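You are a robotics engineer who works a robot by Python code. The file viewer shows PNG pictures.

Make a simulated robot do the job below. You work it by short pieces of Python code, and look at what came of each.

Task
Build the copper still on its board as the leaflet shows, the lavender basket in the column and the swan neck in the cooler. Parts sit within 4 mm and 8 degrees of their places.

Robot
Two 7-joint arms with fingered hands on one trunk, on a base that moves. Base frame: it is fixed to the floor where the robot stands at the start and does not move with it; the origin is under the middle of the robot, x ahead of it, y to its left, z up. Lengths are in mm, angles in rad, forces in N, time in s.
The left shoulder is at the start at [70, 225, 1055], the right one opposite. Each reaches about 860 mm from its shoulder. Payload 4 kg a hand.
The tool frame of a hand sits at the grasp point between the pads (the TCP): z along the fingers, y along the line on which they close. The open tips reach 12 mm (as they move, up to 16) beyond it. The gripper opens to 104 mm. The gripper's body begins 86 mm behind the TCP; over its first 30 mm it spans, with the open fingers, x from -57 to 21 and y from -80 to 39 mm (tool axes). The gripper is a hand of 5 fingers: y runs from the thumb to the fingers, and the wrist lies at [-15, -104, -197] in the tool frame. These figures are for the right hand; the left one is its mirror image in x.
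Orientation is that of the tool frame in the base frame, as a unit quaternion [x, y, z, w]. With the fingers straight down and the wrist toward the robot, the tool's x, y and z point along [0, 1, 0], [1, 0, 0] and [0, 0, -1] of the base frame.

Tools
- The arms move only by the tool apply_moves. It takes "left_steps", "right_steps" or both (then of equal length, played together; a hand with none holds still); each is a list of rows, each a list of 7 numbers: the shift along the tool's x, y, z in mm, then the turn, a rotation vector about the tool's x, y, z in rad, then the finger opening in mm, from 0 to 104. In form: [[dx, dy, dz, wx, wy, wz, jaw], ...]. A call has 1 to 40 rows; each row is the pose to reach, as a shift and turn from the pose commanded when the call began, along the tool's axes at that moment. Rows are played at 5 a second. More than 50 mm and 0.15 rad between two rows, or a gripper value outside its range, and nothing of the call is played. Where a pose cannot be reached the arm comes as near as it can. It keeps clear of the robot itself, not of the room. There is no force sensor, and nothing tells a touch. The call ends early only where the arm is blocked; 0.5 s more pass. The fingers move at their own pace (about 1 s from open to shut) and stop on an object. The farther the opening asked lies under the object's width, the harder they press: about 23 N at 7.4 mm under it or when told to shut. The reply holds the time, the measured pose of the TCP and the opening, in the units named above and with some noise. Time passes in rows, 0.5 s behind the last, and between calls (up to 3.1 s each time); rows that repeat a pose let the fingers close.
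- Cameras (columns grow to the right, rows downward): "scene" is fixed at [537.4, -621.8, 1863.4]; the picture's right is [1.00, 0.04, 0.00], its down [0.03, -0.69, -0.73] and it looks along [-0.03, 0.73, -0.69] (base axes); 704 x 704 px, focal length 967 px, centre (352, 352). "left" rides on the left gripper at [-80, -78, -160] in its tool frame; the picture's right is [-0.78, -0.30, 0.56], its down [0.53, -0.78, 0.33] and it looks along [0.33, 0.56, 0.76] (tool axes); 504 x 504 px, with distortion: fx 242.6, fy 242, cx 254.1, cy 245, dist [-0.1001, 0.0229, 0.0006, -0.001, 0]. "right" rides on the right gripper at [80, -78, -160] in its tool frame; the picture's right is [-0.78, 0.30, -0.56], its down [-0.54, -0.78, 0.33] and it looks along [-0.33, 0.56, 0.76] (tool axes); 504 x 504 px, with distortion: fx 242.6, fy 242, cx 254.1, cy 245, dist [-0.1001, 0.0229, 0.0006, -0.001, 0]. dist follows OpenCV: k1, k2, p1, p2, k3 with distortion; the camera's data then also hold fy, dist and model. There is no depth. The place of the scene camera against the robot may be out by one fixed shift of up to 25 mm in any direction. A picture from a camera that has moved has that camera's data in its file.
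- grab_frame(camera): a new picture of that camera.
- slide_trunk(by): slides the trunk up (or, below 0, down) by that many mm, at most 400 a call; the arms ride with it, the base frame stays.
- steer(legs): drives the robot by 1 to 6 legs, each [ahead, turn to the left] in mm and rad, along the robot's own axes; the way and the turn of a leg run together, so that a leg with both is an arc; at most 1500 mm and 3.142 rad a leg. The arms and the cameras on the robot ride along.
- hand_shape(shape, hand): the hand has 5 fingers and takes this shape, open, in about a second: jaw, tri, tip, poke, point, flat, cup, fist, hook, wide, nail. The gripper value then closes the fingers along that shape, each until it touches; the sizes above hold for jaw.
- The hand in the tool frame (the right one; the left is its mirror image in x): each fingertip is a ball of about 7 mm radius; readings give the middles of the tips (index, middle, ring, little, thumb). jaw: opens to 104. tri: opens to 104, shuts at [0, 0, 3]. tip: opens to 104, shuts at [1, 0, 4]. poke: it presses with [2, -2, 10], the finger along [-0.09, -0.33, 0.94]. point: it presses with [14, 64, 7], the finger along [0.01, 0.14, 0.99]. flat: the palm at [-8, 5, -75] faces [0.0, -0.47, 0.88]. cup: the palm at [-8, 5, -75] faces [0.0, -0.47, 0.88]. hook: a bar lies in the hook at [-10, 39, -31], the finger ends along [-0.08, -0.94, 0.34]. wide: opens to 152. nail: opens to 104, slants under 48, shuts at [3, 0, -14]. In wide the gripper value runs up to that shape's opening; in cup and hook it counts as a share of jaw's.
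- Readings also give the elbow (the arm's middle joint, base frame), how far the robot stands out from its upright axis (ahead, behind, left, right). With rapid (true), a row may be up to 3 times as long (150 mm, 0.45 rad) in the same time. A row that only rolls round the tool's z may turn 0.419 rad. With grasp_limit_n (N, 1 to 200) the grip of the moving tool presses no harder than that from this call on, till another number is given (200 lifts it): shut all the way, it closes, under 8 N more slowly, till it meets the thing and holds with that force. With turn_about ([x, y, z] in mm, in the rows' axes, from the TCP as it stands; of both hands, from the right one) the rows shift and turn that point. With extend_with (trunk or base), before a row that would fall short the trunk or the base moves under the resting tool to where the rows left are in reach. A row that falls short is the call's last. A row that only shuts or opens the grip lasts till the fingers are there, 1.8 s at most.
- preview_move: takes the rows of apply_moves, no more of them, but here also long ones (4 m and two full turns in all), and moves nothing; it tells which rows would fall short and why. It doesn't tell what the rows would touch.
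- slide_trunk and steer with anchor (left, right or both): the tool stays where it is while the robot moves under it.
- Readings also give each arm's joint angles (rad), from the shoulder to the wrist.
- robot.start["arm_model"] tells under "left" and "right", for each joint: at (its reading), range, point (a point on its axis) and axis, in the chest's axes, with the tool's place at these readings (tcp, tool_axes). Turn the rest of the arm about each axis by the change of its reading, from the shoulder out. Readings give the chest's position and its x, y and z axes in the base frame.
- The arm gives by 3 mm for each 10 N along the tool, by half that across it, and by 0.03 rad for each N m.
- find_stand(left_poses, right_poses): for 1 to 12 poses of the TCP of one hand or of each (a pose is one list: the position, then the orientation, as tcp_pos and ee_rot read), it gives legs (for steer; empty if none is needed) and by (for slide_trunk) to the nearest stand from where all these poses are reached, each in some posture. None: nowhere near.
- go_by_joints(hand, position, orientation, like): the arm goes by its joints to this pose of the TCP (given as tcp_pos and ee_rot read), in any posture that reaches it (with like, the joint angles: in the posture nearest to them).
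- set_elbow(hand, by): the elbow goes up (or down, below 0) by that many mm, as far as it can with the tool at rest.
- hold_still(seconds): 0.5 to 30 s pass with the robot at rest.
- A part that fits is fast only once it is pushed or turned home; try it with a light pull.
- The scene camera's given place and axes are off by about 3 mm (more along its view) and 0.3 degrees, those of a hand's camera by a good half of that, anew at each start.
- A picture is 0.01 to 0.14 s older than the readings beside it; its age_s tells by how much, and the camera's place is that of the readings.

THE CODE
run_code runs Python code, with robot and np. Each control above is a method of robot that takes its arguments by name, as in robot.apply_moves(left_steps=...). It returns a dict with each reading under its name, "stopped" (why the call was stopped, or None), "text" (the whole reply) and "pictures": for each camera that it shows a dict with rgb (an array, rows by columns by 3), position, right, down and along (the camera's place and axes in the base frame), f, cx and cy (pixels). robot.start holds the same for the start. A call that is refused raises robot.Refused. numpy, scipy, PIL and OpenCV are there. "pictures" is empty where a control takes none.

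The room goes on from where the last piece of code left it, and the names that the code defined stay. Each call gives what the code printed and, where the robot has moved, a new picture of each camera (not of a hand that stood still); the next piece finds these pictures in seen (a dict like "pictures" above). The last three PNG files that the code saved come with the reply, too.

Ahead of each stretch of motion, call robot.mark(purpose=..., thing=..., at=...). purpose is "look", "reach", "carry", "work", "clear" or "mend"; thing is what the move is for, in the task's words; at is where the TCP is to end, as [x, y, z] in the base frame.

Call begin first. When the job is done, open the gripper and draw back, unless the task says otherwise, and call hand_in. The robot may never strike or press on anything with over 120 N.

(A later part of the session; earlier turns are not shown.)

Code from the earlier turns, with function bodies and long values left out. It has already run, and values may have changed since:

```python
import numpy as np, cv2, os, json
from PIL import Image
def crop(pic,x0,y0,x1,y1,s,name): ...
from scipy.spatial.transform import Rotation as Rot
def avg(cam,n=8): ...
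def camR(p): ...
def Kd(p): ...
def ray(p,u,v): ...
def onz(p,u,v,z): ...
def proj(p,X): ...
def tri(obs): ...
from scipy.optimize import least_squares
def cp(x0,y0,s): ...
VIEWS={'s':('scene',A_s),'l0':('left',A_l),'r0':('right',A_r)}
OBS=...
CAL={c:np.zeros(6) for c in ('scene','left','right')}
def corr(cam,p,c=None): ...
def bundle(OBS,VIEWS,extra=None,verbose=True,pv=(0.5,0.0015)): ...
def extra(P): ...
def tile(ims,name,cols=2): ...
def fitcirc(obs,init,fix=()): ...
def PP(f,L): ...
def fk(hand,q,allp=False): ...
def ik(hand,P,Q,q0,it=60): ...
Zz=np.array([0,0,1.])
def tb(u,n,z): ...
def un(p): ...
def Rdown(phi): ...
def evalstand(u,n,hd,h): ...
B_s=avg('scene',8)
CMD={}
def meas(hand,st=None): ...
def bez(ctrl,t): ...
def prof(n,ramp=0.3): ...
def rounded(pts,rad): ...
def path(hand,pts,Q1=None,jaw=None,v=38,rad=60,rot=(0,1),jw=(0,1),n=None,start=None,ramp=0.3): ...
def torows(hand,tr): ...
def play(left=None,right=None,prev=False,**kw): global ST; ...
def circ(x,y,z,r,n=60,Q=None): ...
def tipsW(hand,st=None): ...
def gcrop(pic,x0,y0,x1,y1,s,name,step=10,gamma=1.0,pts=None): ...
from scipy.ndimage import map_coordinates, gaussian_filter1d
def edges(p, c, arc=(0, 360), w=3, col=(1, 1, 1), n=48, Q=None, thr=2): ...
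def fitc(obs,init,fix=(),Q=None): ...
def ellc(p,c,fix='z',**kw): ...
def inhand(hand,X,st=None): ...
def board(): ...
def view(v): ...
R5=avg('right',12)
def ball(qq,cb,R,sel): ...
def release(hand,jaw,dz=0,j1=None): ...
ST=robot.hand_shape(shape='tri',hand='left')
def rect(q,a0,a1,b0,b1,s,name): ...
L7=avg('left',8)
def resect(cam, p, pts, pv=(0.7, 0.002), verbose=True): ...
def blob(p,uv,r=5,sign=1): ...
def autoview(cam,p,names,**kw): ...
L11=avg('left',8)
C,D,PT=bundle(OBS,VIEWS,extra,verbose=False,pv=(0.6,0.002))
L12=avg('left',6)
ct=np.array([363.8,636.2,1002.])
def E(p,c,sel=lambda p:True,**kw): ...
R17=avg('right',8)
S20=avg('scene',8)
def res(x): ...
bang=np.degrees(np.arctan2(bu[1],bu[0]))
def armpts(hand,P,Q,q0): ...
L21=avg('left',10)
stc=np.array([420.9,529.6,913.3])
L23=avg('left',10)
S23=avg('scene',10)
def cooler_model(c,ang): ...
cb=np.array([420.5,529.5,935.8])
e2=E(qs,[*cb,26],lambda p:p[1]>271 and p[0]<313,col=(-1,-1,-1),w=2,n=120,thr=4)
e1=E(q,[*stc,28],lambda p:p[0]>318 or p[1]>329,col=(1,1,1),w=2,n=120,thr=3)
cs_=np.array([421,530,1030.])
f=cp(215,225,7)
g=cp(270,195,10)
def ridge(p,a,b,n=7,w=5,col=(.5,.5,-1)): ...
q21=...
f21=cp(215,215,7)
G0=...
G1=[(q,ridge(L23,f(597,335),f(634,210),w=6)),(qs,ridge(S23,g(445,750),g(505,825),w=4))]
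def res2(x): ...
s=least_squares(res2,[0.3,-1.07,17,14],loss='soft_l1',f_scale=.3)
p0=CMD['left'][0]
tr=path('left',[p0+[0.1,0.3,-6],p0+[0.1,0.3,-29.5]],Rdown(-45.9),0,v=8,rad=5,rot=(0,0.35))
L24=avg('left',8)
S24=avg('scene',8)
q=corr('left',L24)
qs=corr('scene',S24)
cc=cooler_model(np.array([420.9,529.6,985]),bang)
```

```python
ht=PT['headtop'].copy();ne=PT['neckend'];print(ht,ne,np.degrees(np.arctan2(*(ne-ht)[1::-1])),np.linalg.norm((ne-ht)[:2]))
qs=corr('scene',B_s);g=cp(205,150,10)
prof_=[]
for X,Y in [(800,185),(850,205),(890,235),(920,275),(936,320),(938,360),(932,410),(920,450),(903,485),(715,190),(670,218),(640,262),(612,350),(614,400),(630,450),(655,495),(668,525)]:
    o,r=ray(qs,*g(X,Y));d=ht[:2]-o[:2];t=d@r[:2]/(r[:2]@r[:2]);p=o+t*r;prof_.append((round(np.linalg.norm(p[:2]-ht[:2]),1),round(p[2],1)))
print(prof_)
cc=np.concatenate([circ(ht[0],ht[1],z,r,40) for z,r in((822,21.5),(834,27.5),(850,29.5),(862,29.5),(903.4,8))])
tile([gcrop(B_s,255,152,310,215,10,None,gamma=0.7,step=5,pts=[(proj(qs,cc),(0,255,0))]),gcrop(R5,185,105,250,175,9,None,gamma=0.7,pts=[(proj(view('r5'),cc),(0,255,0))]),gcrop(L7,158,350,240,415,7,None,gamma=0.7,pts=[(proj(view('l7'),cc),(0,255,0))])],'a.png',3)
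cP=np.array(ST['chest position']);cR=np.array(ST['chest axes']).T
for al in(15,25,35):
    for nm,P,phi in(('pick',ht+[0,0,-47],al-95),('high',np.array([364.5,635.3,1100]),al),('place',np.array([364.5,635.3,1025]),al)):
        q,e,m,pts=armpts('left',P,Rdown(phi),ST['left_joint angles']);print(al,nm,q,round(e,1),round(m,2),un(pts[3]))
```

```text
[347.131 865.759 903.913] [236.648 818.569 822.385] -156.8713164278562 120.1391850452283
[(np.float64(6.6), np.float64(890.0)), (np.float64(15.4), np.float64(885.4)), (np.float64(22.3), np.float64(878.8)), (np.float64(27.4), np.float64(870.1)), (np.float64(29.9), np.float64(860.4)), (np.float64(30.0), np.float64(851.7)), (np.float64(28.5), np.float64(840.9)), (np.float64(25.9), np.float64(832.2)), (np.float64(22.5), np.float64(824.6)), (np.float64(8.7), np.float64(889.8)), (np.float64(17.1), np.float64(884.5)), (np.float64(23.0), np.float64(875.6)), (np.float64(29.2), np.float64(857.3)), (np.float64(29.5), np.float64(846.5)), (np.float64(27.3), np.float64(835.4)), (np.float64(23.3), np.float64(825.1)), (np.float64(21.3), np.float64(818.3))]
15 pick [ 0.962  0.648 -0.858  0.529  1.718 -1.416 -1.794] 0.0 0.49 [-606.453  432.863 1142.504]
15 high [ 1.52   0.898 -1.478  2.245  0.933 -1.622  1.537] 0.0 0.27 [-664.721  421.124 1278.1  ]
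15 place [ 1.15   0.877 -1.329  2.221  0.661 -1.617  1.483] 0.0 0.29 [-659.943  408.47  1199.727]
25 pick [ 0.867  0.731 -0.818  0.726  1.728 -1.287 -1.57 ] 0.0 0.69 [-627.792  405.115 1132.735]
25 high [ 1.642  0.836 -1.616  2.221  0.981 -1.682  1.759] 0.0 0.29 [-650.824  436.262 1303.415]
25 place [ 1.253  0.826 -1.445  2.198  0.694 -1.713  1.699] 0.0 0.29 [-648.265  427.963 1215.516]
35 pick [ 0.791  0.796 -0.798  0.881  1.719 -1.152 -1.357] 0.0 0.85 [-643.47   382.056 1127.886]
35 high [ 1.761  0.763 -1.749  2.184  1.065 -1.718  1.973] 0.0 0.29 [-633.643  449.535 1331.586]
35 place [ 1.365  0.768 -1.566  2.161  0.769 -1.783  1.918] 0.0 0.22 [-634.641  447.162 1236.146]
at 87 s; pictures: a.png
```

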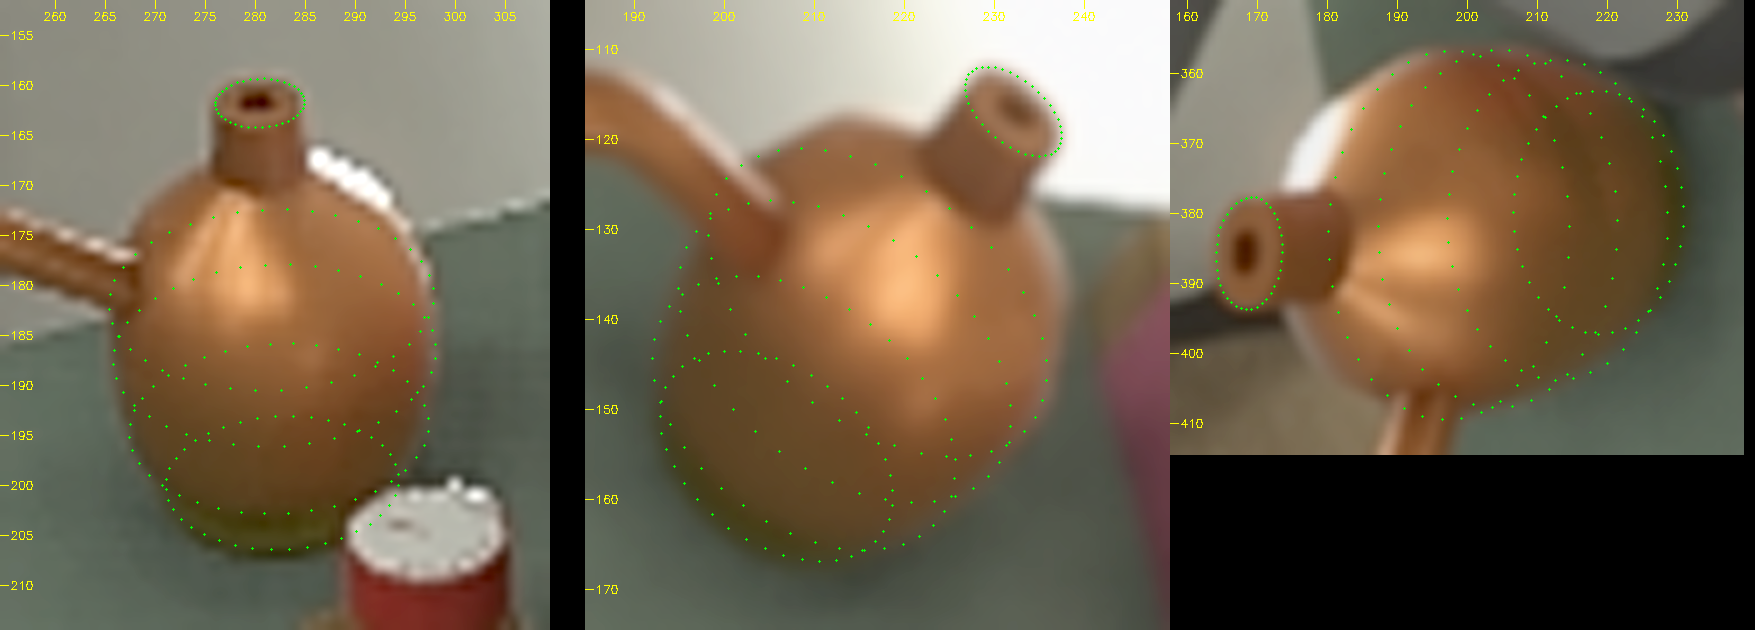

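```python
r0=release('left',70,1.5,44);p0=r0[-1][0]
off=np.array([0,-1.8,-0.5])
tr=r0+path('left',[p0+[0,0,125],np.r_[ht[:2]+[8,-15],1095],ht+[0,0,22]-off],Rdown(-67),80,rad=[65,110],v=44,rot=(0.2,0.85),jw=(0.3,0.85),start=r0[-1])
print([(round(np.linalg.norm((p-ct)[:2])),round(p[2])) for p,_,_ in tr])
play(left=tr,prev=True)
robot.mark(purpose="reach",thing="head with the swan neck",at=[347,866,858])
play(left=tr);
L25=avg('left',10);S25=avg('scene',10);ST25=ST
q=corr('left',L25);allp=np.array(list(PT.values()))
gcrop(L25,215,170,485,400,4,'a.png',gamma=0.7,pts=[(proj(q,allp),(255,0,0)),(proj(q,cc),(0,255,0)),(proj(q,tipsW('left')),(0,255,255))])
gcrop(S25,235,165,365,350,6,'b.png',gamma=0.7);
```

```text
[(119, 977), (119, 977), (119, 983), (119, 994), (119, 1015), (119, 1047), (105, 1084), (71, 1100), (40, 1100), (42, 1099), (75, 1098), (114, 1097), (154, 1090), (190, 1069), (214, 1034), (224, 996), (228, 965), (230, 943), (231, 932), (232, 926)]
20 rows: every row is in reach
left fingertips at the last pose, as now bent (base frame): [[365.0, 841.0, 923.0], [375.0, 855.0, 923.0], [360.0, 888.0, 993.0], [366.0, 898.0, 998.0], [324.0, 884.0, 924.0]]
left n 20 pos [348.3 865.6 926.8] err [ 1.2 -2.   0.4] rot err [ 3.5 -2.7 -2.8] gap 79.7 q [0.894, 0.855, -0.824, 0.969, 1.74, -1.3, -1.349] elbow [24.2, 762.1, 1155.8]
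  tips [[-9.3, 45.9, 3.6], [9.5, 46.9, 4.2], [25.1, -7.3, -54.3], [34.9, -8.5, -62.1], [0.2, -48.2, 2.5]]
t 92.2 stopped None chest [38.5, 232.2, 1289.6]
at 92 s; pictures: scene, left, a.png, b.png
```

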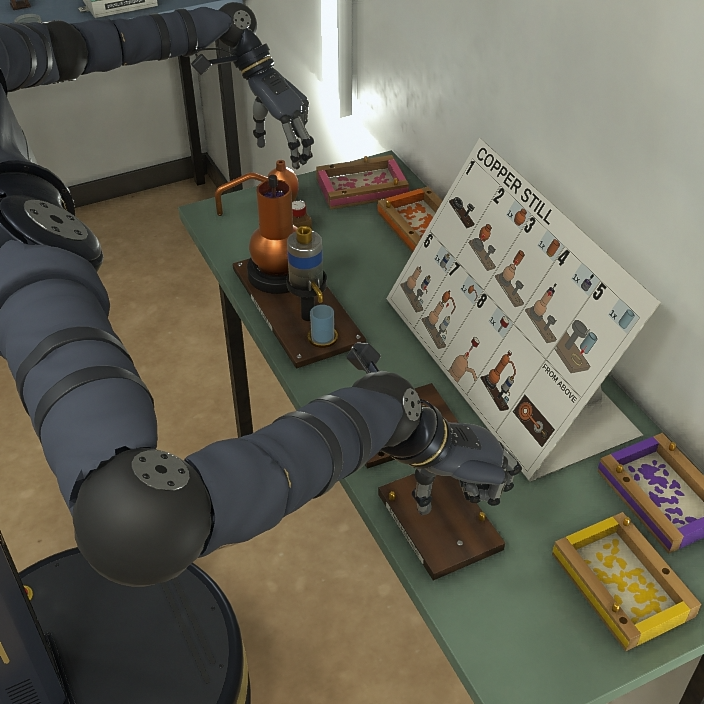

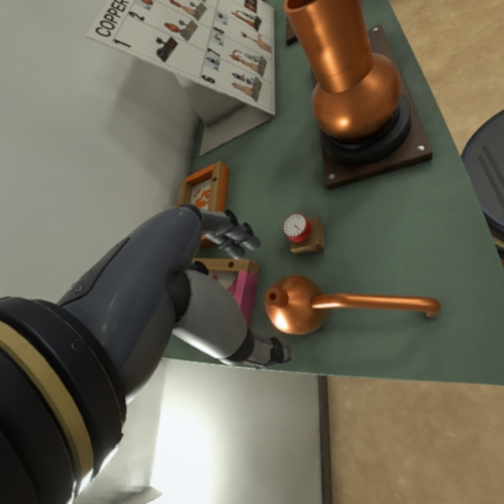

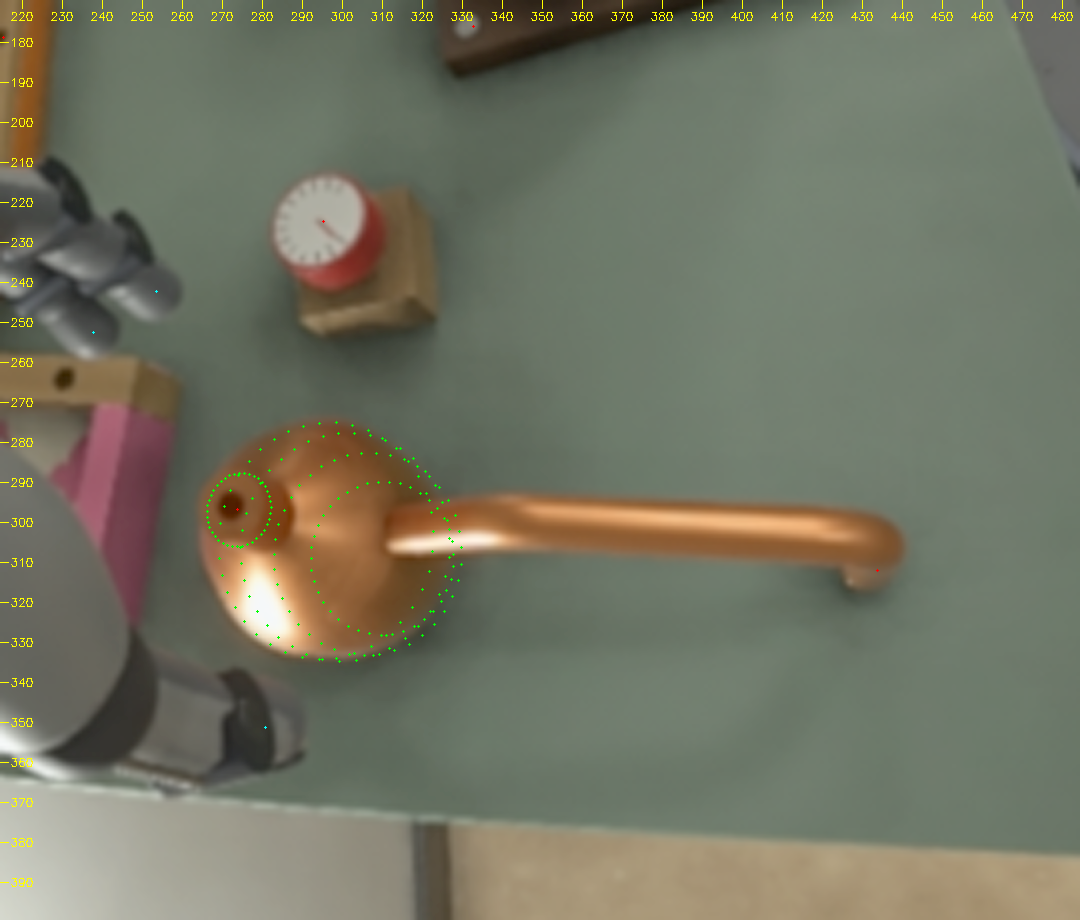

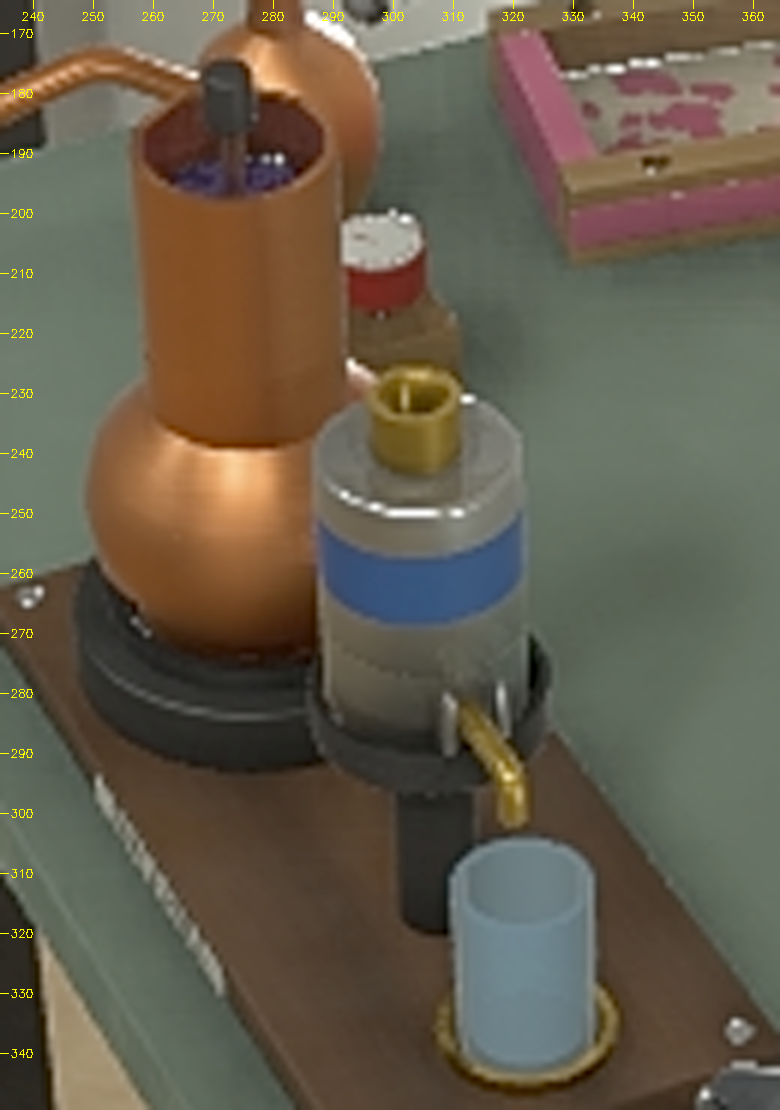

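```python
VIEWS['l25']=('left',L25);f=cp(215,170,4);q=corr('left',L25)
for n in('scD','scC','scA'): OBS[n]['l25']=blob(L25,proj(q,PT[n])[0],5 if n!='scA' else 4)
OBS['headtop']['l25']=f(231,506);OBS['neckend']['l25']=f(867,570)
OBS['thermo']['l25']=ellc(q,[*PT['thermo'],14],col=(0,-1,-1),w=3)[0]
print({n:OBS[n]['l25'] for n in OBS if 'l25' in OBS[n]})
C,D,PT=bundle(OBS,VIEWS,extra,verbose=False,pv=(0.6,0.002));CAL.update(C);print(C,D['l25'])
for k in('headtop','neckend','thermo','potrim2','ring','pin1','pin2'):print(k,PT[k])
q=view('l25');th=PT['thermo'];nd=onz(q,*f(345,246),th[2])-th;print('needle',np.degrees(np.arctan2(nd[1],nd[0])),nd)
ht=PT['headtop'].copy();print('hole',ellc(q,[*ht,3],col=(1,1,1),w=2)[1])
tr=path('left',[np.r_[ht[:2]+[-0.4,1.7],858.5]],None,74,v=20)
tr.append([tr[-1][0],tr[-1][1],0])
play(left=tr);
L26=avg('left',10);S26=avg('scene',10);ST26=ST
q=corr('left',L26);qs=corr('scene',S26);allp=np.array(list(PT.values()))
gcrop(L26,200,220,480,360,4,'a.png',gamma=0.7,pts=[(proj(q,allp),(255,0,0))])
tile([gcrop(S25,205,150,320,225,6,None,gamma=0.7),gcrop(S26,205,150,320,225,6,None,gamma=0.7)],'b.png')
```

```text
{'scA': array([375.131,  28.712]), 'scC': array([420.827, 147.347]), 'scD': array([331.251, 176.054]), 'thermo': array([293.953, 224.771]), 'headtop': (272.375, 296.125), 'neckend': (431.375, 312.125)}
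{'scene': array([ 4.713, 10.127, 12.542, -0.002,  0.   ,  0.   ]), 'left': array([ 0.177, -1.107, -2.081,  0.002,  0.002, -0.001]), 'right': array([-0.934,  1.709, -0.428, -0.001, -0.001, -0.001])} [ 0.243  0.039 -0.066 -0.001  0.001 -0.   ]
headtop [347.958 865.001 904.098]
neckend [237.558 818.456 822.061]
thermo [383.646 787.342 866.248]
potrim2 [364.185 635.235 941.723]
ring [446.974 480.829 837.893]
pin1 [428.527 500.331 929.755]
pin2 [440.896 506.702 929.588]
needle 157.15098560239508 [-11.459   4.828   0.   ]
hole (array([348.09, 864.87, 904.1 ,   3.13]), 0.09, 48)
left n 6 pos [347.5 865.7 859.1] err [-0.1 -1.   0.6] rot err [ 3.5 -2.7 -2.8] gap 47.7 q [0.859, 0.759, -0.855, 0.777, 1.763, -1.23, -1.508] elbow [46.9, 749.7, 1137.8]
  tips [[-9.3, 30.6, 3.7], [8.7, 31.5, 3.1], [24.9, -6.6, -61.4], [34.7, -8.4, -67.1], [-0.1, -34.9, 2.5]]
t 95.2 stopped None chest [38.1, 231.8, 1289.0]
at 95 s; pictures: scene, left, a.png, b.png
```

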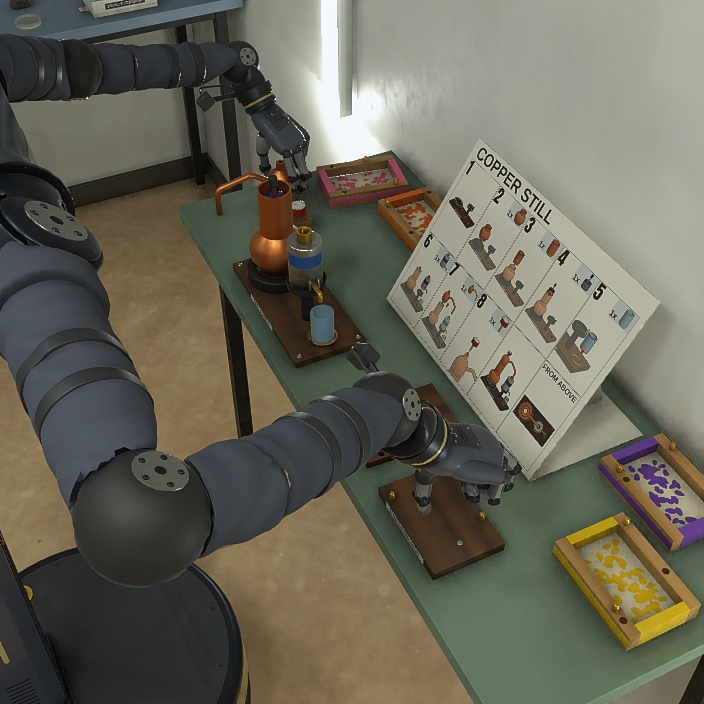

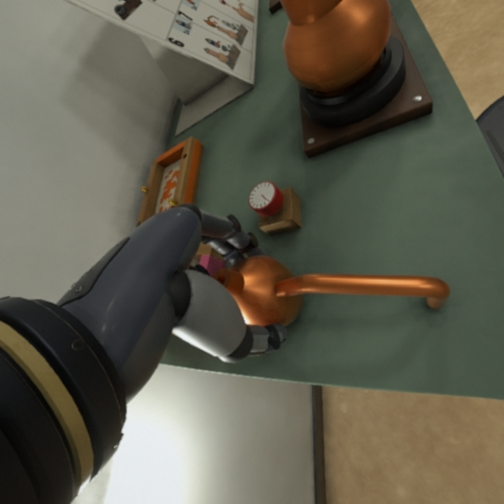

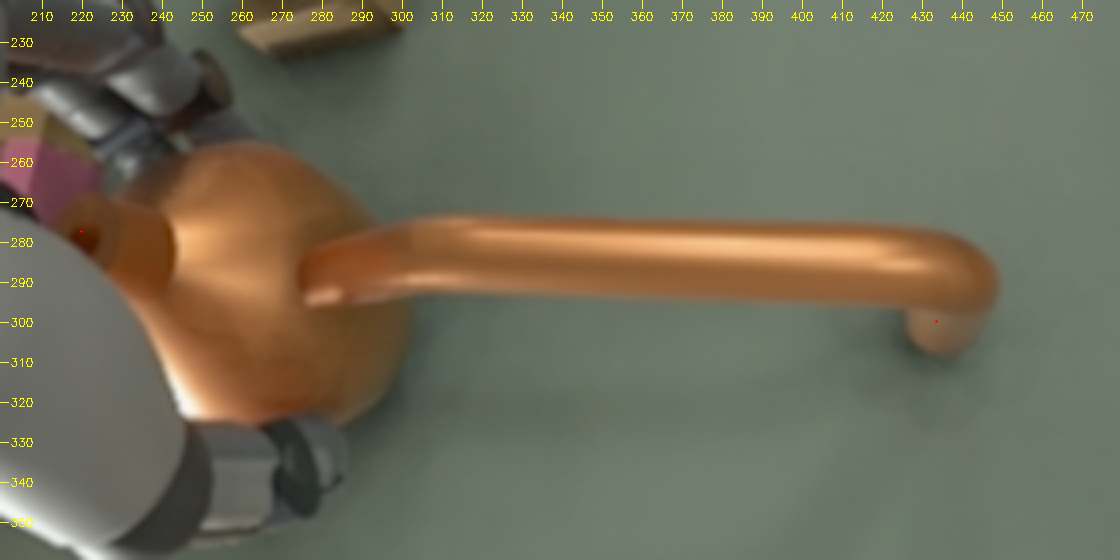

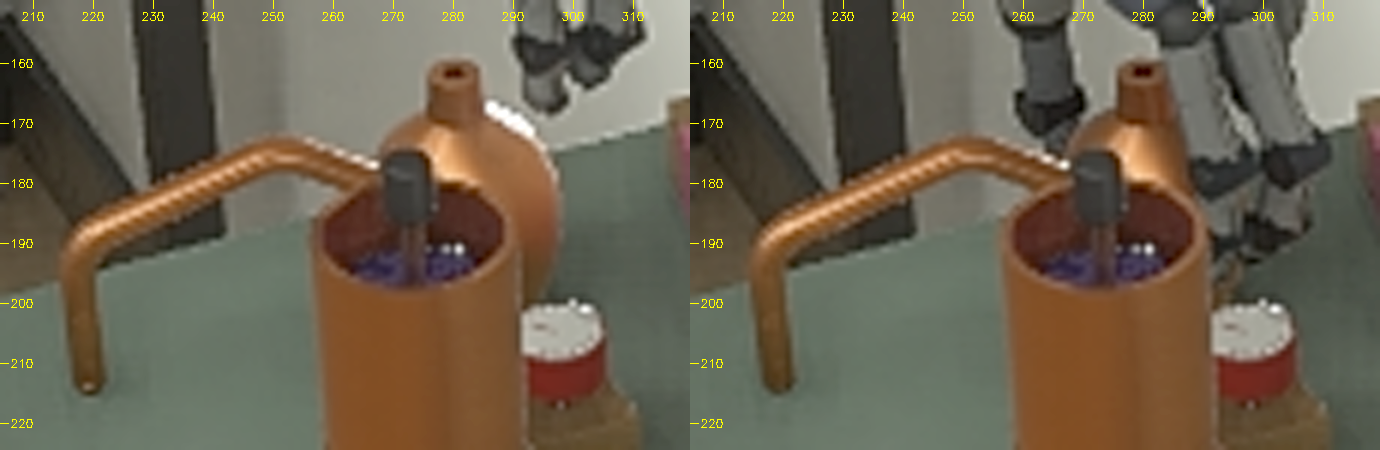

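```python
ct=np.array([364.6,635.3,1001.5]);p0=CMD['left'][0]
neT=inhand('left',PT['neckend']);spT=inhand('left',np.r_[ht[:2],822.2]);print(neT,spT)
goal=np.r_[ct[:2]+[0.3,1.8],1050]
tr=path('left',[np.r_[p0[:2],1105],np.r_[goal[:2],1105],goal],Rdown(28.1),0,rad=[125,50],v=34,rot=(0.08,0.9))
print([(round(np.linalg.norm((p+Q@neT-ct)[:2])),round(np.linalg.norm((p-ct)[:2])),round((p+Q@neT)[2])) for p,Q,_ in tr])
play(left=tr,prev=True)
robot.mark(purpose="carry",thing="head with the swan neck",at=[365,636,1026])
play(left=tr);
L27=avg('left',10);S27=avg('scene',10);ST27=ST
q=corr('left',L27);qs=corr('scene',S27);allp=np.array(list(PT.values()))
P,Q=meas('left');sp=P+Q@spT;ne=P+Q@neT;print(sp,ne)
sk=np.array([420.7,529.4,1001.3])
cc=np.r_[circ(*sp,21.5),circ(sp[0],sp[1],sp[2]+12,27.5),circ(*ne,5.8,20)];c2=np.r_[circ(*ct,24),circ(*sk,8.3,30)]
gcrop(L27,200,220,480,360,4.5,'a.png',gamma=0.7,pts=[(proj(q,cc),(0,255,0)),(proj(q,c2),(0,255,255))])
gcrop(S27,240,125,335,250,9,'b.png',gamma=0.7,step=5,pts=[(proj(qs,cc),(0,255,0)),(proj(qs,c2),(0,255,255))]);
```

```text
[-105.639  -56.517   36.57 ] [-0.426  0.797 36.898]
[(223, 232, 825), (223, 232, 829), (223, 232, 836), (223, 232, 847), (223, 232, 862), (217, 232, 881), (209, 232, 902), (198, 232, 926), (186, 232, 949), (172, 230, 973), (154, 225, 996), (133, 217, 1018), (108, 203, 1037), (80, 185, 1052), (51, 163, 1062), (22, 140, 1067), (7, 117, 1068), (32, 93, 1068), (56, 69, 1068), (78, 46, 1068), (97, 25, 1063), (110, 11, 1052), (116, 4, 1038), (118, 2, 1028), (118, 2, 1021), (118, 2, 1016), (118, 2, 1013)]
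27 rows: every row is in reach
left fingertips at the last pose, as now bent (base frame): [[390.0, 656.0, 1046.0], [375.0, 667.0, 1046.0], [340.0, 643.0, 1111.0], [331.0, 648.0, 1117.0], [346.0, 606.0, 1047.0]]
left n 27 pos [ 363.8  634.8 1048.8] err [-1.1 -2.3 -1.2] rot err [ 0.6  1.9 -1. ] gap 46.2 q [1.18, 0.787, -1.285, 2.201, 0.698, -1.847, 1.667] elbow [71.4, 768.5, 1197.5]
  tips [[-9.3, 30.6, 3.7], [8.7, 31.5, 3.1], [24.4, -3.2, -64.9], [36.7, -5.4, -71.4], [-0.1, -34.9, 2.5]]
t 101.0 stopped None chest [38.2, 231.9, 1289.4]
[ 364.523  635.252 1011.9  ] [ 420.894  529.531 1012.06 ]
at 101 s; pictures: scene, left, a.png, b.png
```

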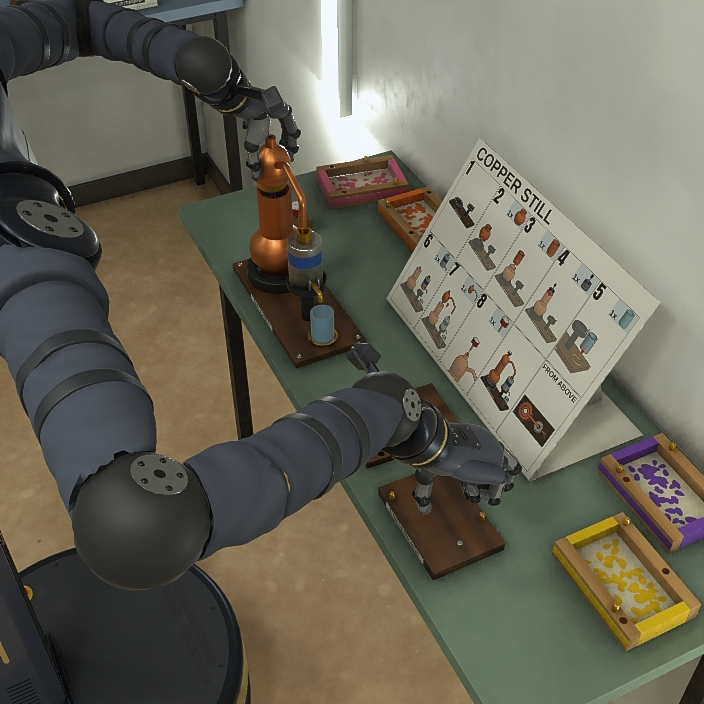

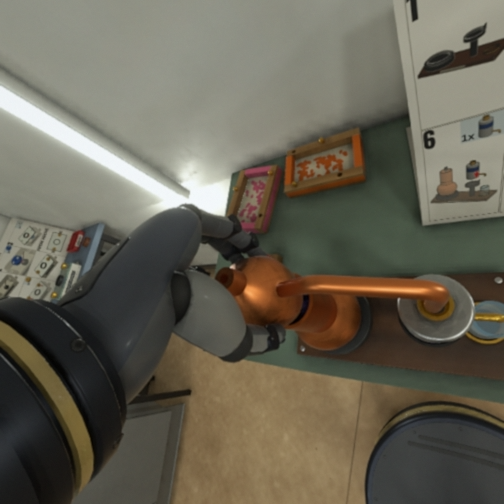

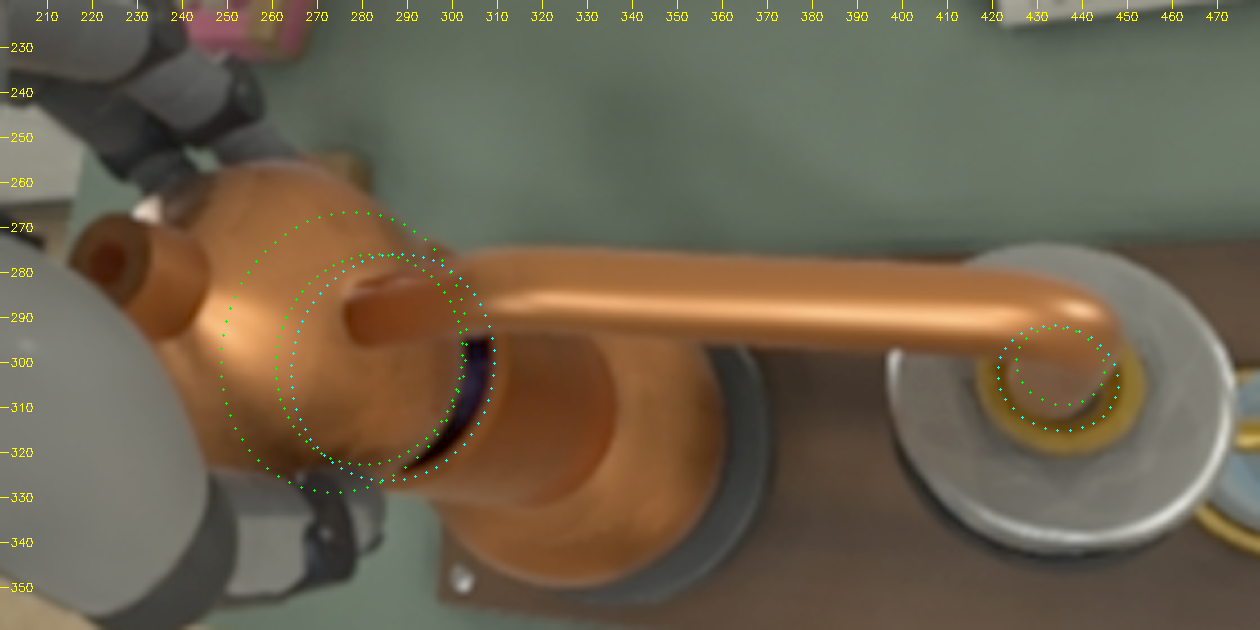

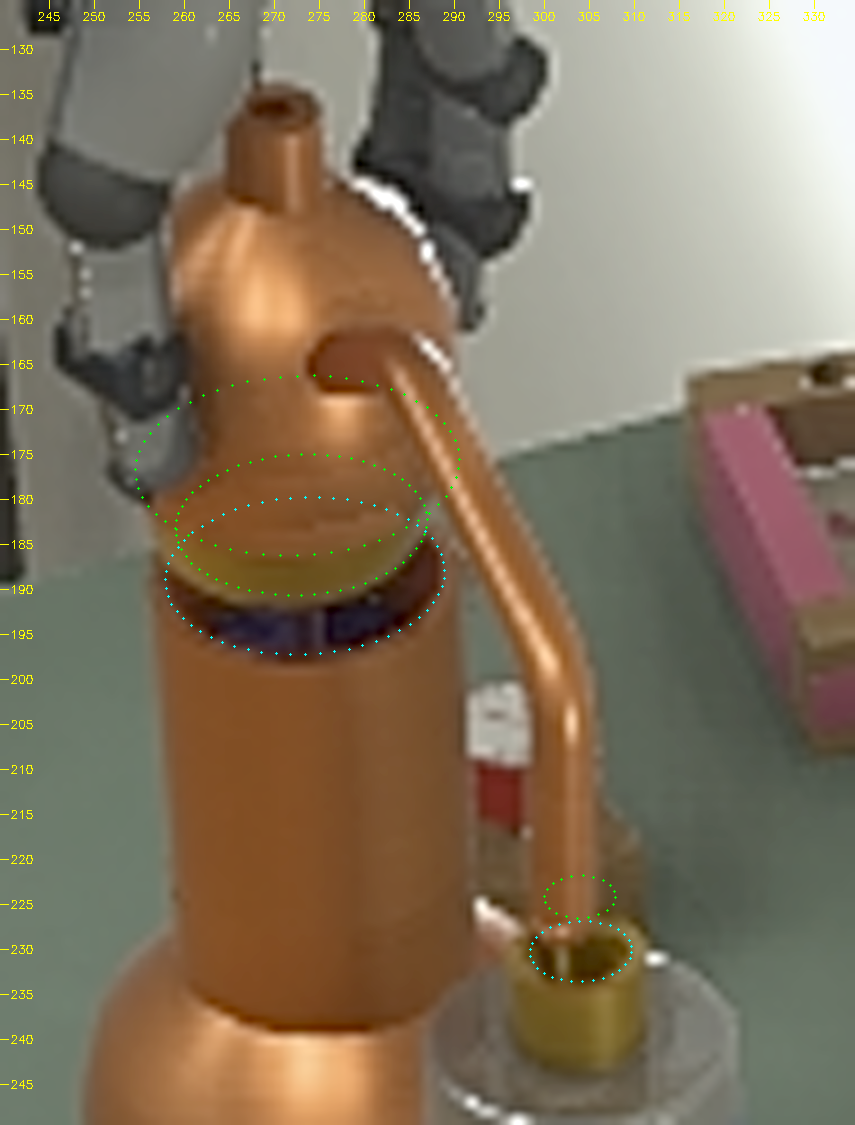

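```python
q=resect('left',L27,[(PT['scC'],cp(200,220,4.5)(461,578)),(PT['scB'],blob(L27,proj(corr('left',L27),PT['scB'])[0],3)),(PT['ohole'],blob(L27,proj(corr('left',L27),PT['ohole'])[0],3,-1))])
f=cp(200,220,4.5);g=cp(240,125,9)
# neck centre line in the head's own frame, from the table views
a0=np.radians(-157.2);d0=np.array([np.cos(a0),np.sin(a0),0]);n0=np.cross(Zz,d0);O0=np.r_[PT['headtop'][:2],822.2]
qb=corr('scene',B_s);gb=cp(205,150,10);colr=(1,0,-1)
def toplane(uv):
    o,r=ray(qb,*uv);p=o+r*((O0-o)@n0)/(r@n0)-O0;return np.array([p@d0,p[2]])
seg=[np.array([toplane(p) for p in ridge(B_s,gb(*a),gb(*b),n=5,w=5,col=colr)]) for a,b in(((600,300),(520,265)),((400,272),(200,372)),((131,470),(143,600)))]
print([s_.round(1).tolist() for s_ in seg])
def line(s_): c=s_.mean(0);v=np.linalg.svd(s_-c)[2][0];return np.array([[(c+k*v)[0],0,(c+k*v)[1]] for k in(-15,15)])
SEG=[line(s_) for s_ in seg];SEG[2][:,0]=SEG[2][:,0].mean();print(SEG)
def headfit(q,qs,Lr,Sr,holes,spig,endc,x0):
    def pose(x): return x[:3],Rot.from_rotvec([x[3],x[4],0]).as_matrix()@Rot.from_euler('z',x[5]).as_matrix()
    def cres(qq,ring,pts):
        uv=proj(qq,ring);pts=np.array(pts);i=np.argmin(np.linalg.norm(uv[None]-pts[:,None],axis=2),1);tg=uv[(i+1)%len(uv)]-uv[i-1];nn=np.c_[tg[:,1],-tg[:,0]];nn/=np.linalg.norm(nn,axis=1)[:,None];return np.sum((pts-uv[i])*nn,1)
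    def res(x):
        O,R=pose(x);r=[]
        for qq,L in((q,Lr),(qs,Sr)):
            for k,pts in L:
                a,b=proj(qq,O+SEG[k]@R.T);t=(b-a)/np.linalg.norm(b-a);r+=[0.6*(p-a)@[t[1],-t[0]] for p in pts]
        for qq,uv in holes: r+=list(1.5*(proj(qq,O+R@[0,0,81.9])[0]-uv))
        for qq,pts in spig: r+=list(0.4*cres(qq,O+circ(0,0,0,21.8,360)@R.T,pts))
        for qq,uv in endc: r+=list(proj(qq,O+R@[119.8,0,0.5])[0]-uv)
        return np.array(r)
    s=least_squares(res,x0,loss='soft_l1',f_scale=.3,x_scale=[1,1,1,.01,.01,.01]);O,R=pose(s.x)
    print('spigot',O,'neck end',O+R@[119.8,0,0],'tilt deg',np.degrees(s.x[3:5]),'yaw',np.degrees(s.x[5]),'res',np.round(s.fun,1));return O,R
Lr=[(1,ridge(L27,f(560,292),f(860,304),n=6,w=13,col=colr))]
Sr=[(1,ridge(S27,g(475,490),g(535,630),n=5,w=6,col=colr)),(2,ridge(S27,g(566,740),g(566,800),n=3,w=6,col=(1,-1,0)))]
spig=[(qs,E(qs,[363,634,1010,21.5],lambda p:p[1]>187,col=(0,-1,0),w=2.5,n=50,thr=4)),(q,E(q,[363,634,1010,21.5],lambda p:p[0]>291 and p[1]>297,col=(-1,-1,0),w=3,n=70,thr=4))]
O,R=headfit(q,qs,Lr,Sr,[(q,np.array(f(105,262))),(qs,np.array(g(270,107)))],spig,[(q,np.array(f(1056,377)))],np.array([363,634,1011,0,0,np.radians(-62)]))
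e1=E(q,[*sk,11.8],lambda p:p[1]>300,col=(-.5,-.5,1),w=4,n=60,thr=3);e2=E(qs,[*sk,8.3],lambda p:p[1]>230,col=(1,1,0),w=2,n=60)
print('socket',fitc([(q,e1)],[*sk,11.8],'z'),fitc([(qs,e2)],[*sk,8.3],'zr'))
print('column',fitc([(q,E(q,[*ct,24],lambda p:p[0]>293 and p[1]>297,col=(1,1,0),w=2.5,n=120,thr=3))],[*ct,24],'zr'),fitc([(qs,E(qs,[*ct,24],lambda p:p[1]>189,col=(1,1,0),w=2,n=120,thr=3))],[*ct,24],'zr'))
tile([gcrop(L26,405,265,465,330,9,None,gamma=0.7,step=5),gcrop(L27,405,265,465,330,9,None,gamma=0.7,step=5,pts=[(proj(q,O+circ(119.8,0,0,5.8,30)@R.T),(0,255,0))]),gcrop(S27,285,185,325,250,9,None,gamma=0.7,step=5,pts=[(proj(qs,O+circ(119.8,0,0,5.8,30)@R.T),(0,255,0))])],'a.png',3)
```

```text
resect [ 0.326  0.172  0.35  -2.447  0.077 -1.181] [ 0.1  0.3 -0.2 -0.3  0.2  0.1]
[[[31.2, 52.1], [34.7, 54.8], [38.5, 57.1], [42.2, 59.5], [45.8, 61.9]], [[67.5, 64.2], [77.1, 61.7], [86.8, 59.1], [96.3, 56.0], [106.1, 54.2]], [[120.6, 35.5], [120.4, 28.5], [120.2, 21.5], [120.4, 14.5], [120.3, 7.4]]]
[array([[25.956,  0.   , 48.785],
       [50.968,  0.   , 65.35 ]]), array([[ 72.266,   0.   ,  62.941],
       [101.247,   0.   ,  55.19 ]]), array([[120.358,   0.   ,  36.471],
       [120.358,   0.   ,   6.473]])]
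spigot [ 362.047  634.426 1010.226] neck end [ 419.061  529.063 1010.026] tilt deg [-0.943  1.943] yaw -61.57910668977612 res [ 0.6  0.4  0.3  0.2  0.  -0.1 -0.5 -0.6 -0.7 -0.9 -1.  -0.5  0.2  0.5 -0.1 -0.   1.   0.6 -0.  -0.  -0.  -0.1 -0.1 -0.1 -0.1 -0.1 -0.  -0.1 -0.1 -0.  -0.1
 -0.  -0.   0.1  0.   0.1  0.1  0.   0.1  0.1  0.1  0.1  0.   0.   0.1  0.   0.  -0.  -0.1 -0.1 -0.1 -0.1]
socket (array([ 420.42,  528.99, 1001.3 ,   11.51]), 0.06, 33) (array([ 420.05,  528.81, 1001.3 ,    8.3 ]), 0.26, 31)
column (array([ 364.87,  635.71, 1001.5 ,   24.  ]), 0.04, 24) (array([ 364.57,  635.24, 1001.5 ,   24.  ]), 0.19, 57)
at 101 s; pictures: a.png
```

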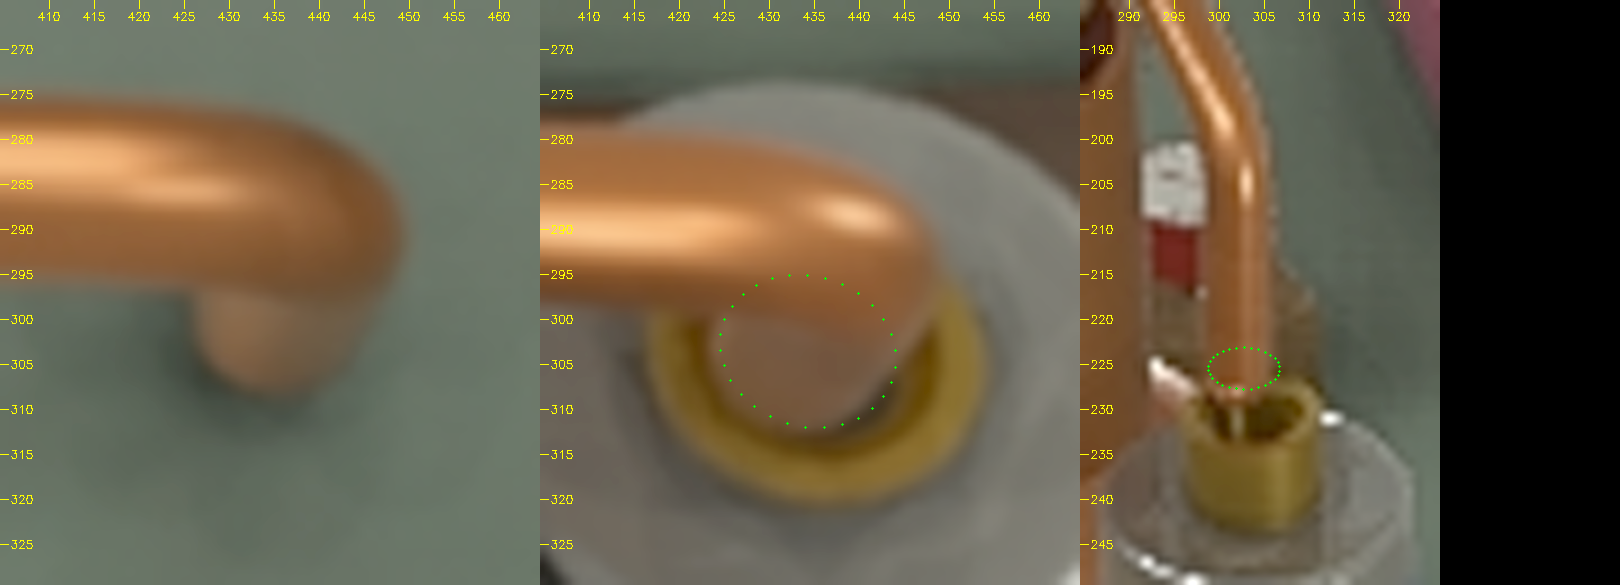

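```python
Pc,Qc,_=CMD['left']
dR=Rot.from_euler('z',np.radians(-0.75)).as_matrix()@Rot.from_rotvec(np.radians([0.75,-1.55,0])).as_matrix()
Onew=np.r_[364.7,635.4,O[2]]
P1=Onew+dR@(Pc-O);Q1=dR@Qc;print(P1-Pc)
tr=[[Pc+0.6*(P1-Pc)+[0,0,-1],Rot.from_rotvec(0.6*Rot.from_matrix(dR).as_rotvec()).as_matrix()@Qc,0]]+[[P1+[0,0,-d],Q1,0] for d in(3,6.5,11,15.5,19.5,22)]
play(left=tr);
L28=avg('left',10);S28=avg('scene',10);ST28=ST
gcrop(L28,200,220,480,360,4.5,'a.png',gamma=0.7)
gcrop(S28,240,135,335,255,9,'b.png',gamma=0.7,step=5);
```

```text
[1.604 0.429 0.094]
left n 7 pos [ 365.4  635.3 1028.1] err [-1.1 -2.2  0. ] rot err [-0.   0.3 -0.5] gap 46.2 q [1.133, 0.796, -1.318, 2.203, 0.613, -1.794, 1.679] elbow [64.5, 761.5, 1190.2]
  tips [[-9.3, 30.6, 3.7], [8.3, 31.7, 3.7], [24.4, -3.2, -64.9], [36.7, -5.4, -71.4], [-0.4, -34.9, 2.9]]
t 102.7 stopped None chest [38.0, 231.9, 1289.4]
at 103 s; pictures: scene, left, a.png, b.png
```

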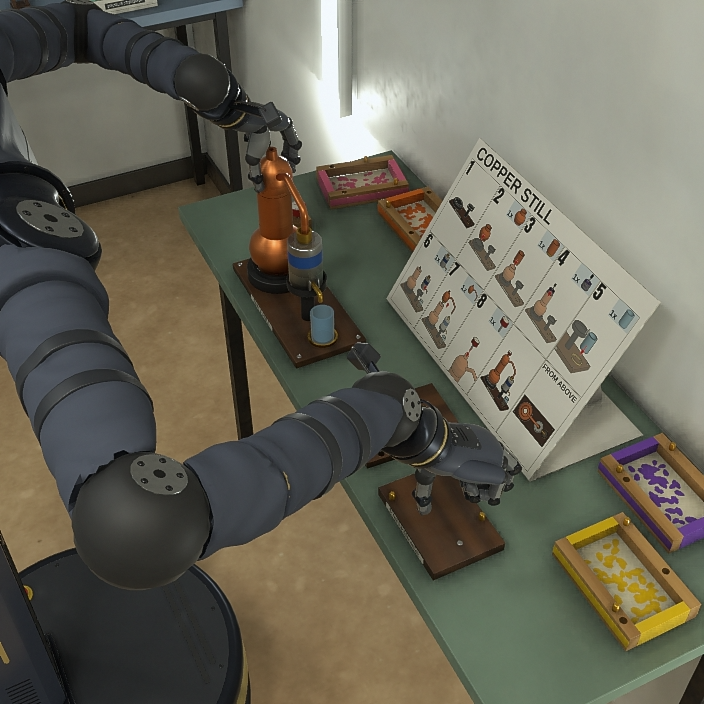

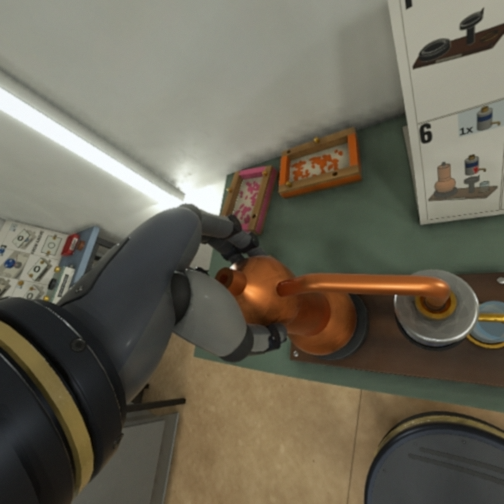

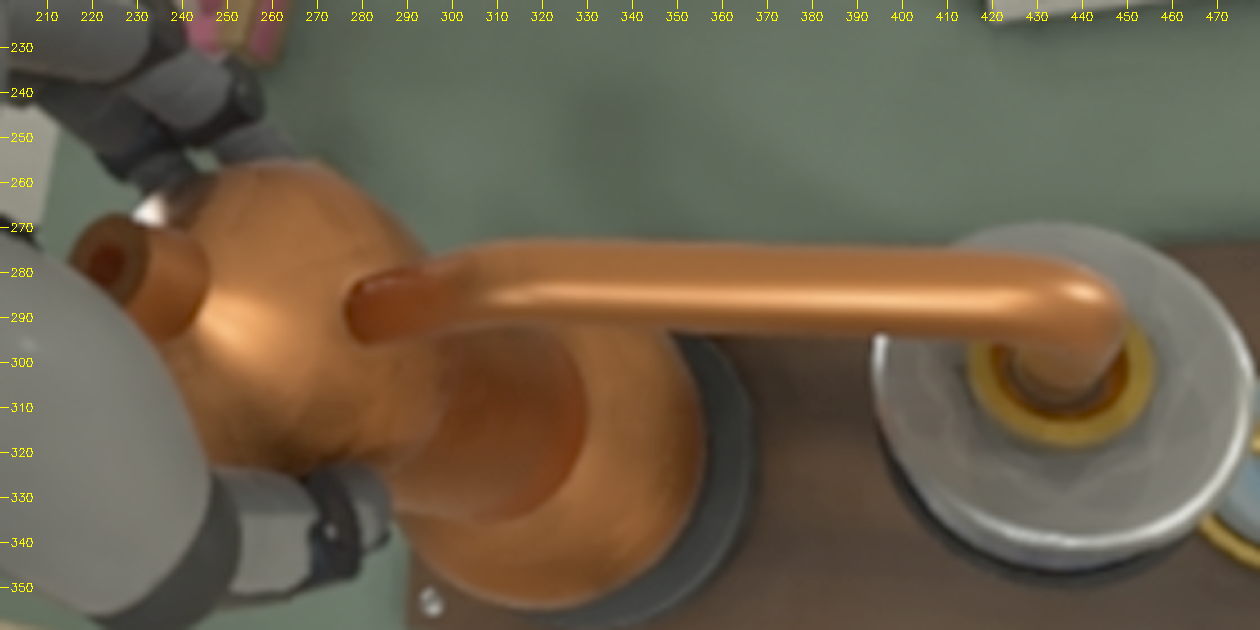

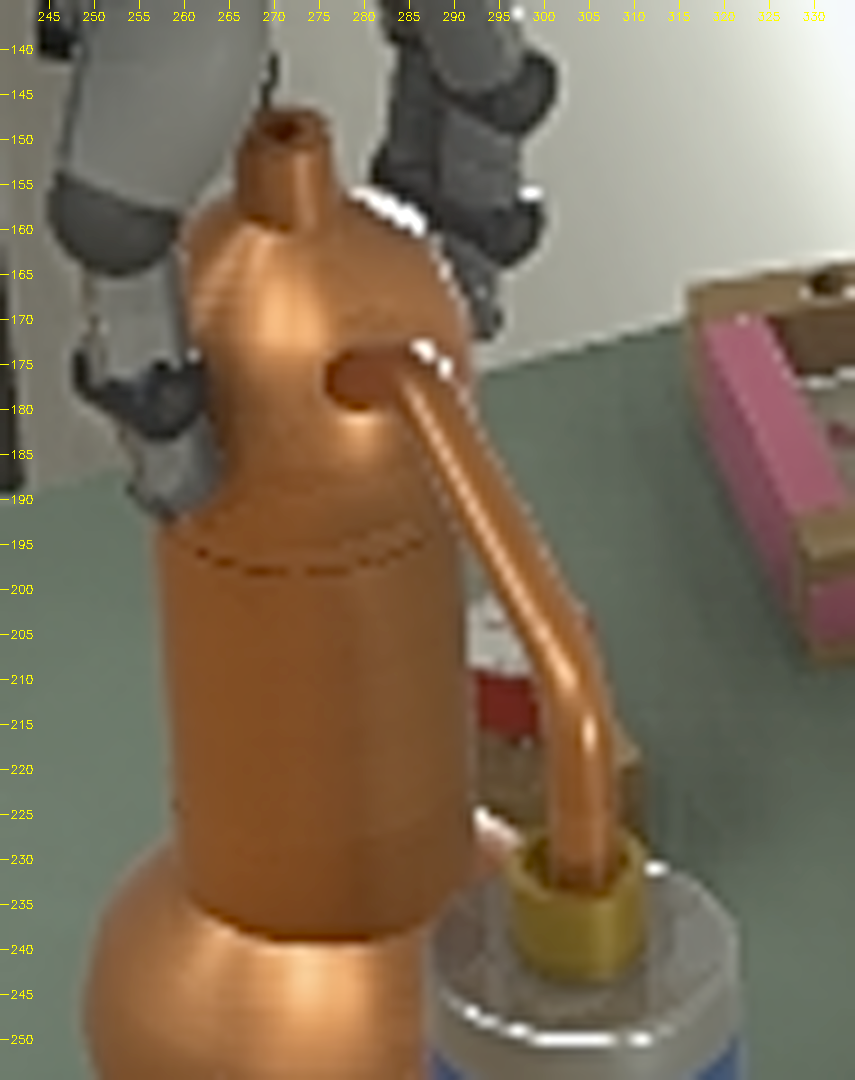

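```python
th=PT['thermo'].copy()
r0=release('left',78);p0=r0[-1][0]
off=np.array([0,-1.6,0])
tr=r0+path('left',[p0+[0,0,85],np.r_[th[:2],1100],th+[0,0,30]-off],Rdown(-45),50,rad=[45,85],v=40,rot=(0.14,0.72),jw=(0.35,0.9),start=r0[-1])
for p,Q,_ in tr:
    cam=p+Q@[-80,-78,-160];print((round(np.linalg.norm((p-ct)[:2])),round(p[2]),'cam',round(np.linalg.norm((cam-ct)[:2])),round(cam[2])),end=' ')
play(left=tr,prev=True)
robot.mark(purpose="reach",thing="thermometer",at=[384,787,863])
play(left=tr);
L29=avg('left',10);S29=avg('scene',10);ST29=ST
q=corr('left',L29);allp=np.array(list(PT.values()))
gcrop(L29,230,235,340,345,8,'a.png',gamma=0.7,pts=[(proj(q,circ(*th,14.3)),(0,255,0)),(proj(q,tipsW('left')),(0,255,255))])
gcrop(S29,235,135,365,350,5.5,'b.png',gamma=0.7)
def rect2(q,a0,a1,b0,b1,s):
    rect(q,a0,a1,b0,b1,s,'c.png');im=np.array(Image.open('c.png')).astype(float);g_=im.mean(2);lo,hi=np.percentile(g_,35),g_.max();return np.clip((im-lo)/(hi-lo)*255,0,255).astype(np.uint8)
tile([rect2(corr('right',R17),345,361,56,72,30),rect2(corr('left',L12),195,225,85,115,16),rect2(corr('left',L11),195,225,85,115,16)],'c.png',3)
```

```text
(3, 1028, 'cam', 111, 1187) (3, 1030, 'cam', 111, 1189) (3, 1033, 'cam', 111, 1193) (3, 1039, 'cam', 111, 1198) (3, 1046, 'cam', 111, 1206) (3, 1057, 'cam', 111, 1216) (3, 1071, 'cam', 111, 1230) (5, 1087, 'cam', 109, 1246) (14, 1101, 'cam', 99, 1261) (31, 1109, 'cam', 83, 1268) (50, 1109, 'cam', 64, 1268) (68, 1107, 'cam', 45, 1266) (87, 1105, 'cam', 33, 1264) (105, 1101, 'cam', 35, 1260) (121, 1093, 'cam', 52, 1252) (135, 1080, 'cam', 72, 1239) (144, 1064, 'cam', 90, 1224) (150, 1047, 'cam', 105, 1206) (153, 1028, 'cam', 117, 1188) (154, 1010, 'cam', 125, 1170) (154, 991, 'cam', 126, 1151) (154, 973, 'cam', 126, 1133) (154, 955, 'cam', 126, 1115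) (154, 939, 'cam', 126, 1099) (155, 925, 'cam', 126, 1085) (155, 915, 'cam', 126, 1075) (155, 907, 'cam', 126, 1067) (155, 902, 'cam', 126, 1062) (155, 898, 'cam', 126, 1058) (155, 896, 'cam', 126, 1056) 30 rows: every row is in reach
left fingertips at the last pose, as now bent (base frame): [[411.0, 769.0, 892.0], [416.0, 787.0, 892.0], [387.0, 812.0, 961.0], [389.0, 824.0, 967.0], [350.0, 796.0, 893.0]]
left n 30 pos [383.  787.2 896.9] err [-0.6 -1.7  0.7] rot err [-4.8 -3.6 -3.2] gap 49.8 q [0.916, 0.976, -1.19, 1.396, 1.627, -0.773, -0.627] elbow [-5.9, 770.0, 1169.1]
  tips [[-8.1, 33.3, 3.9], [9.0, 32.1, 4.5], [25.1, -7.4, -54.1], [36.6, -7.3, -62.3], [-0.4, -33.3, 3.2]]
t 109.8 stopped None chest [39.0, 230.9, 1287.4]
at 110 s; pictures: scene, left, a.png, b.png, c.png
```

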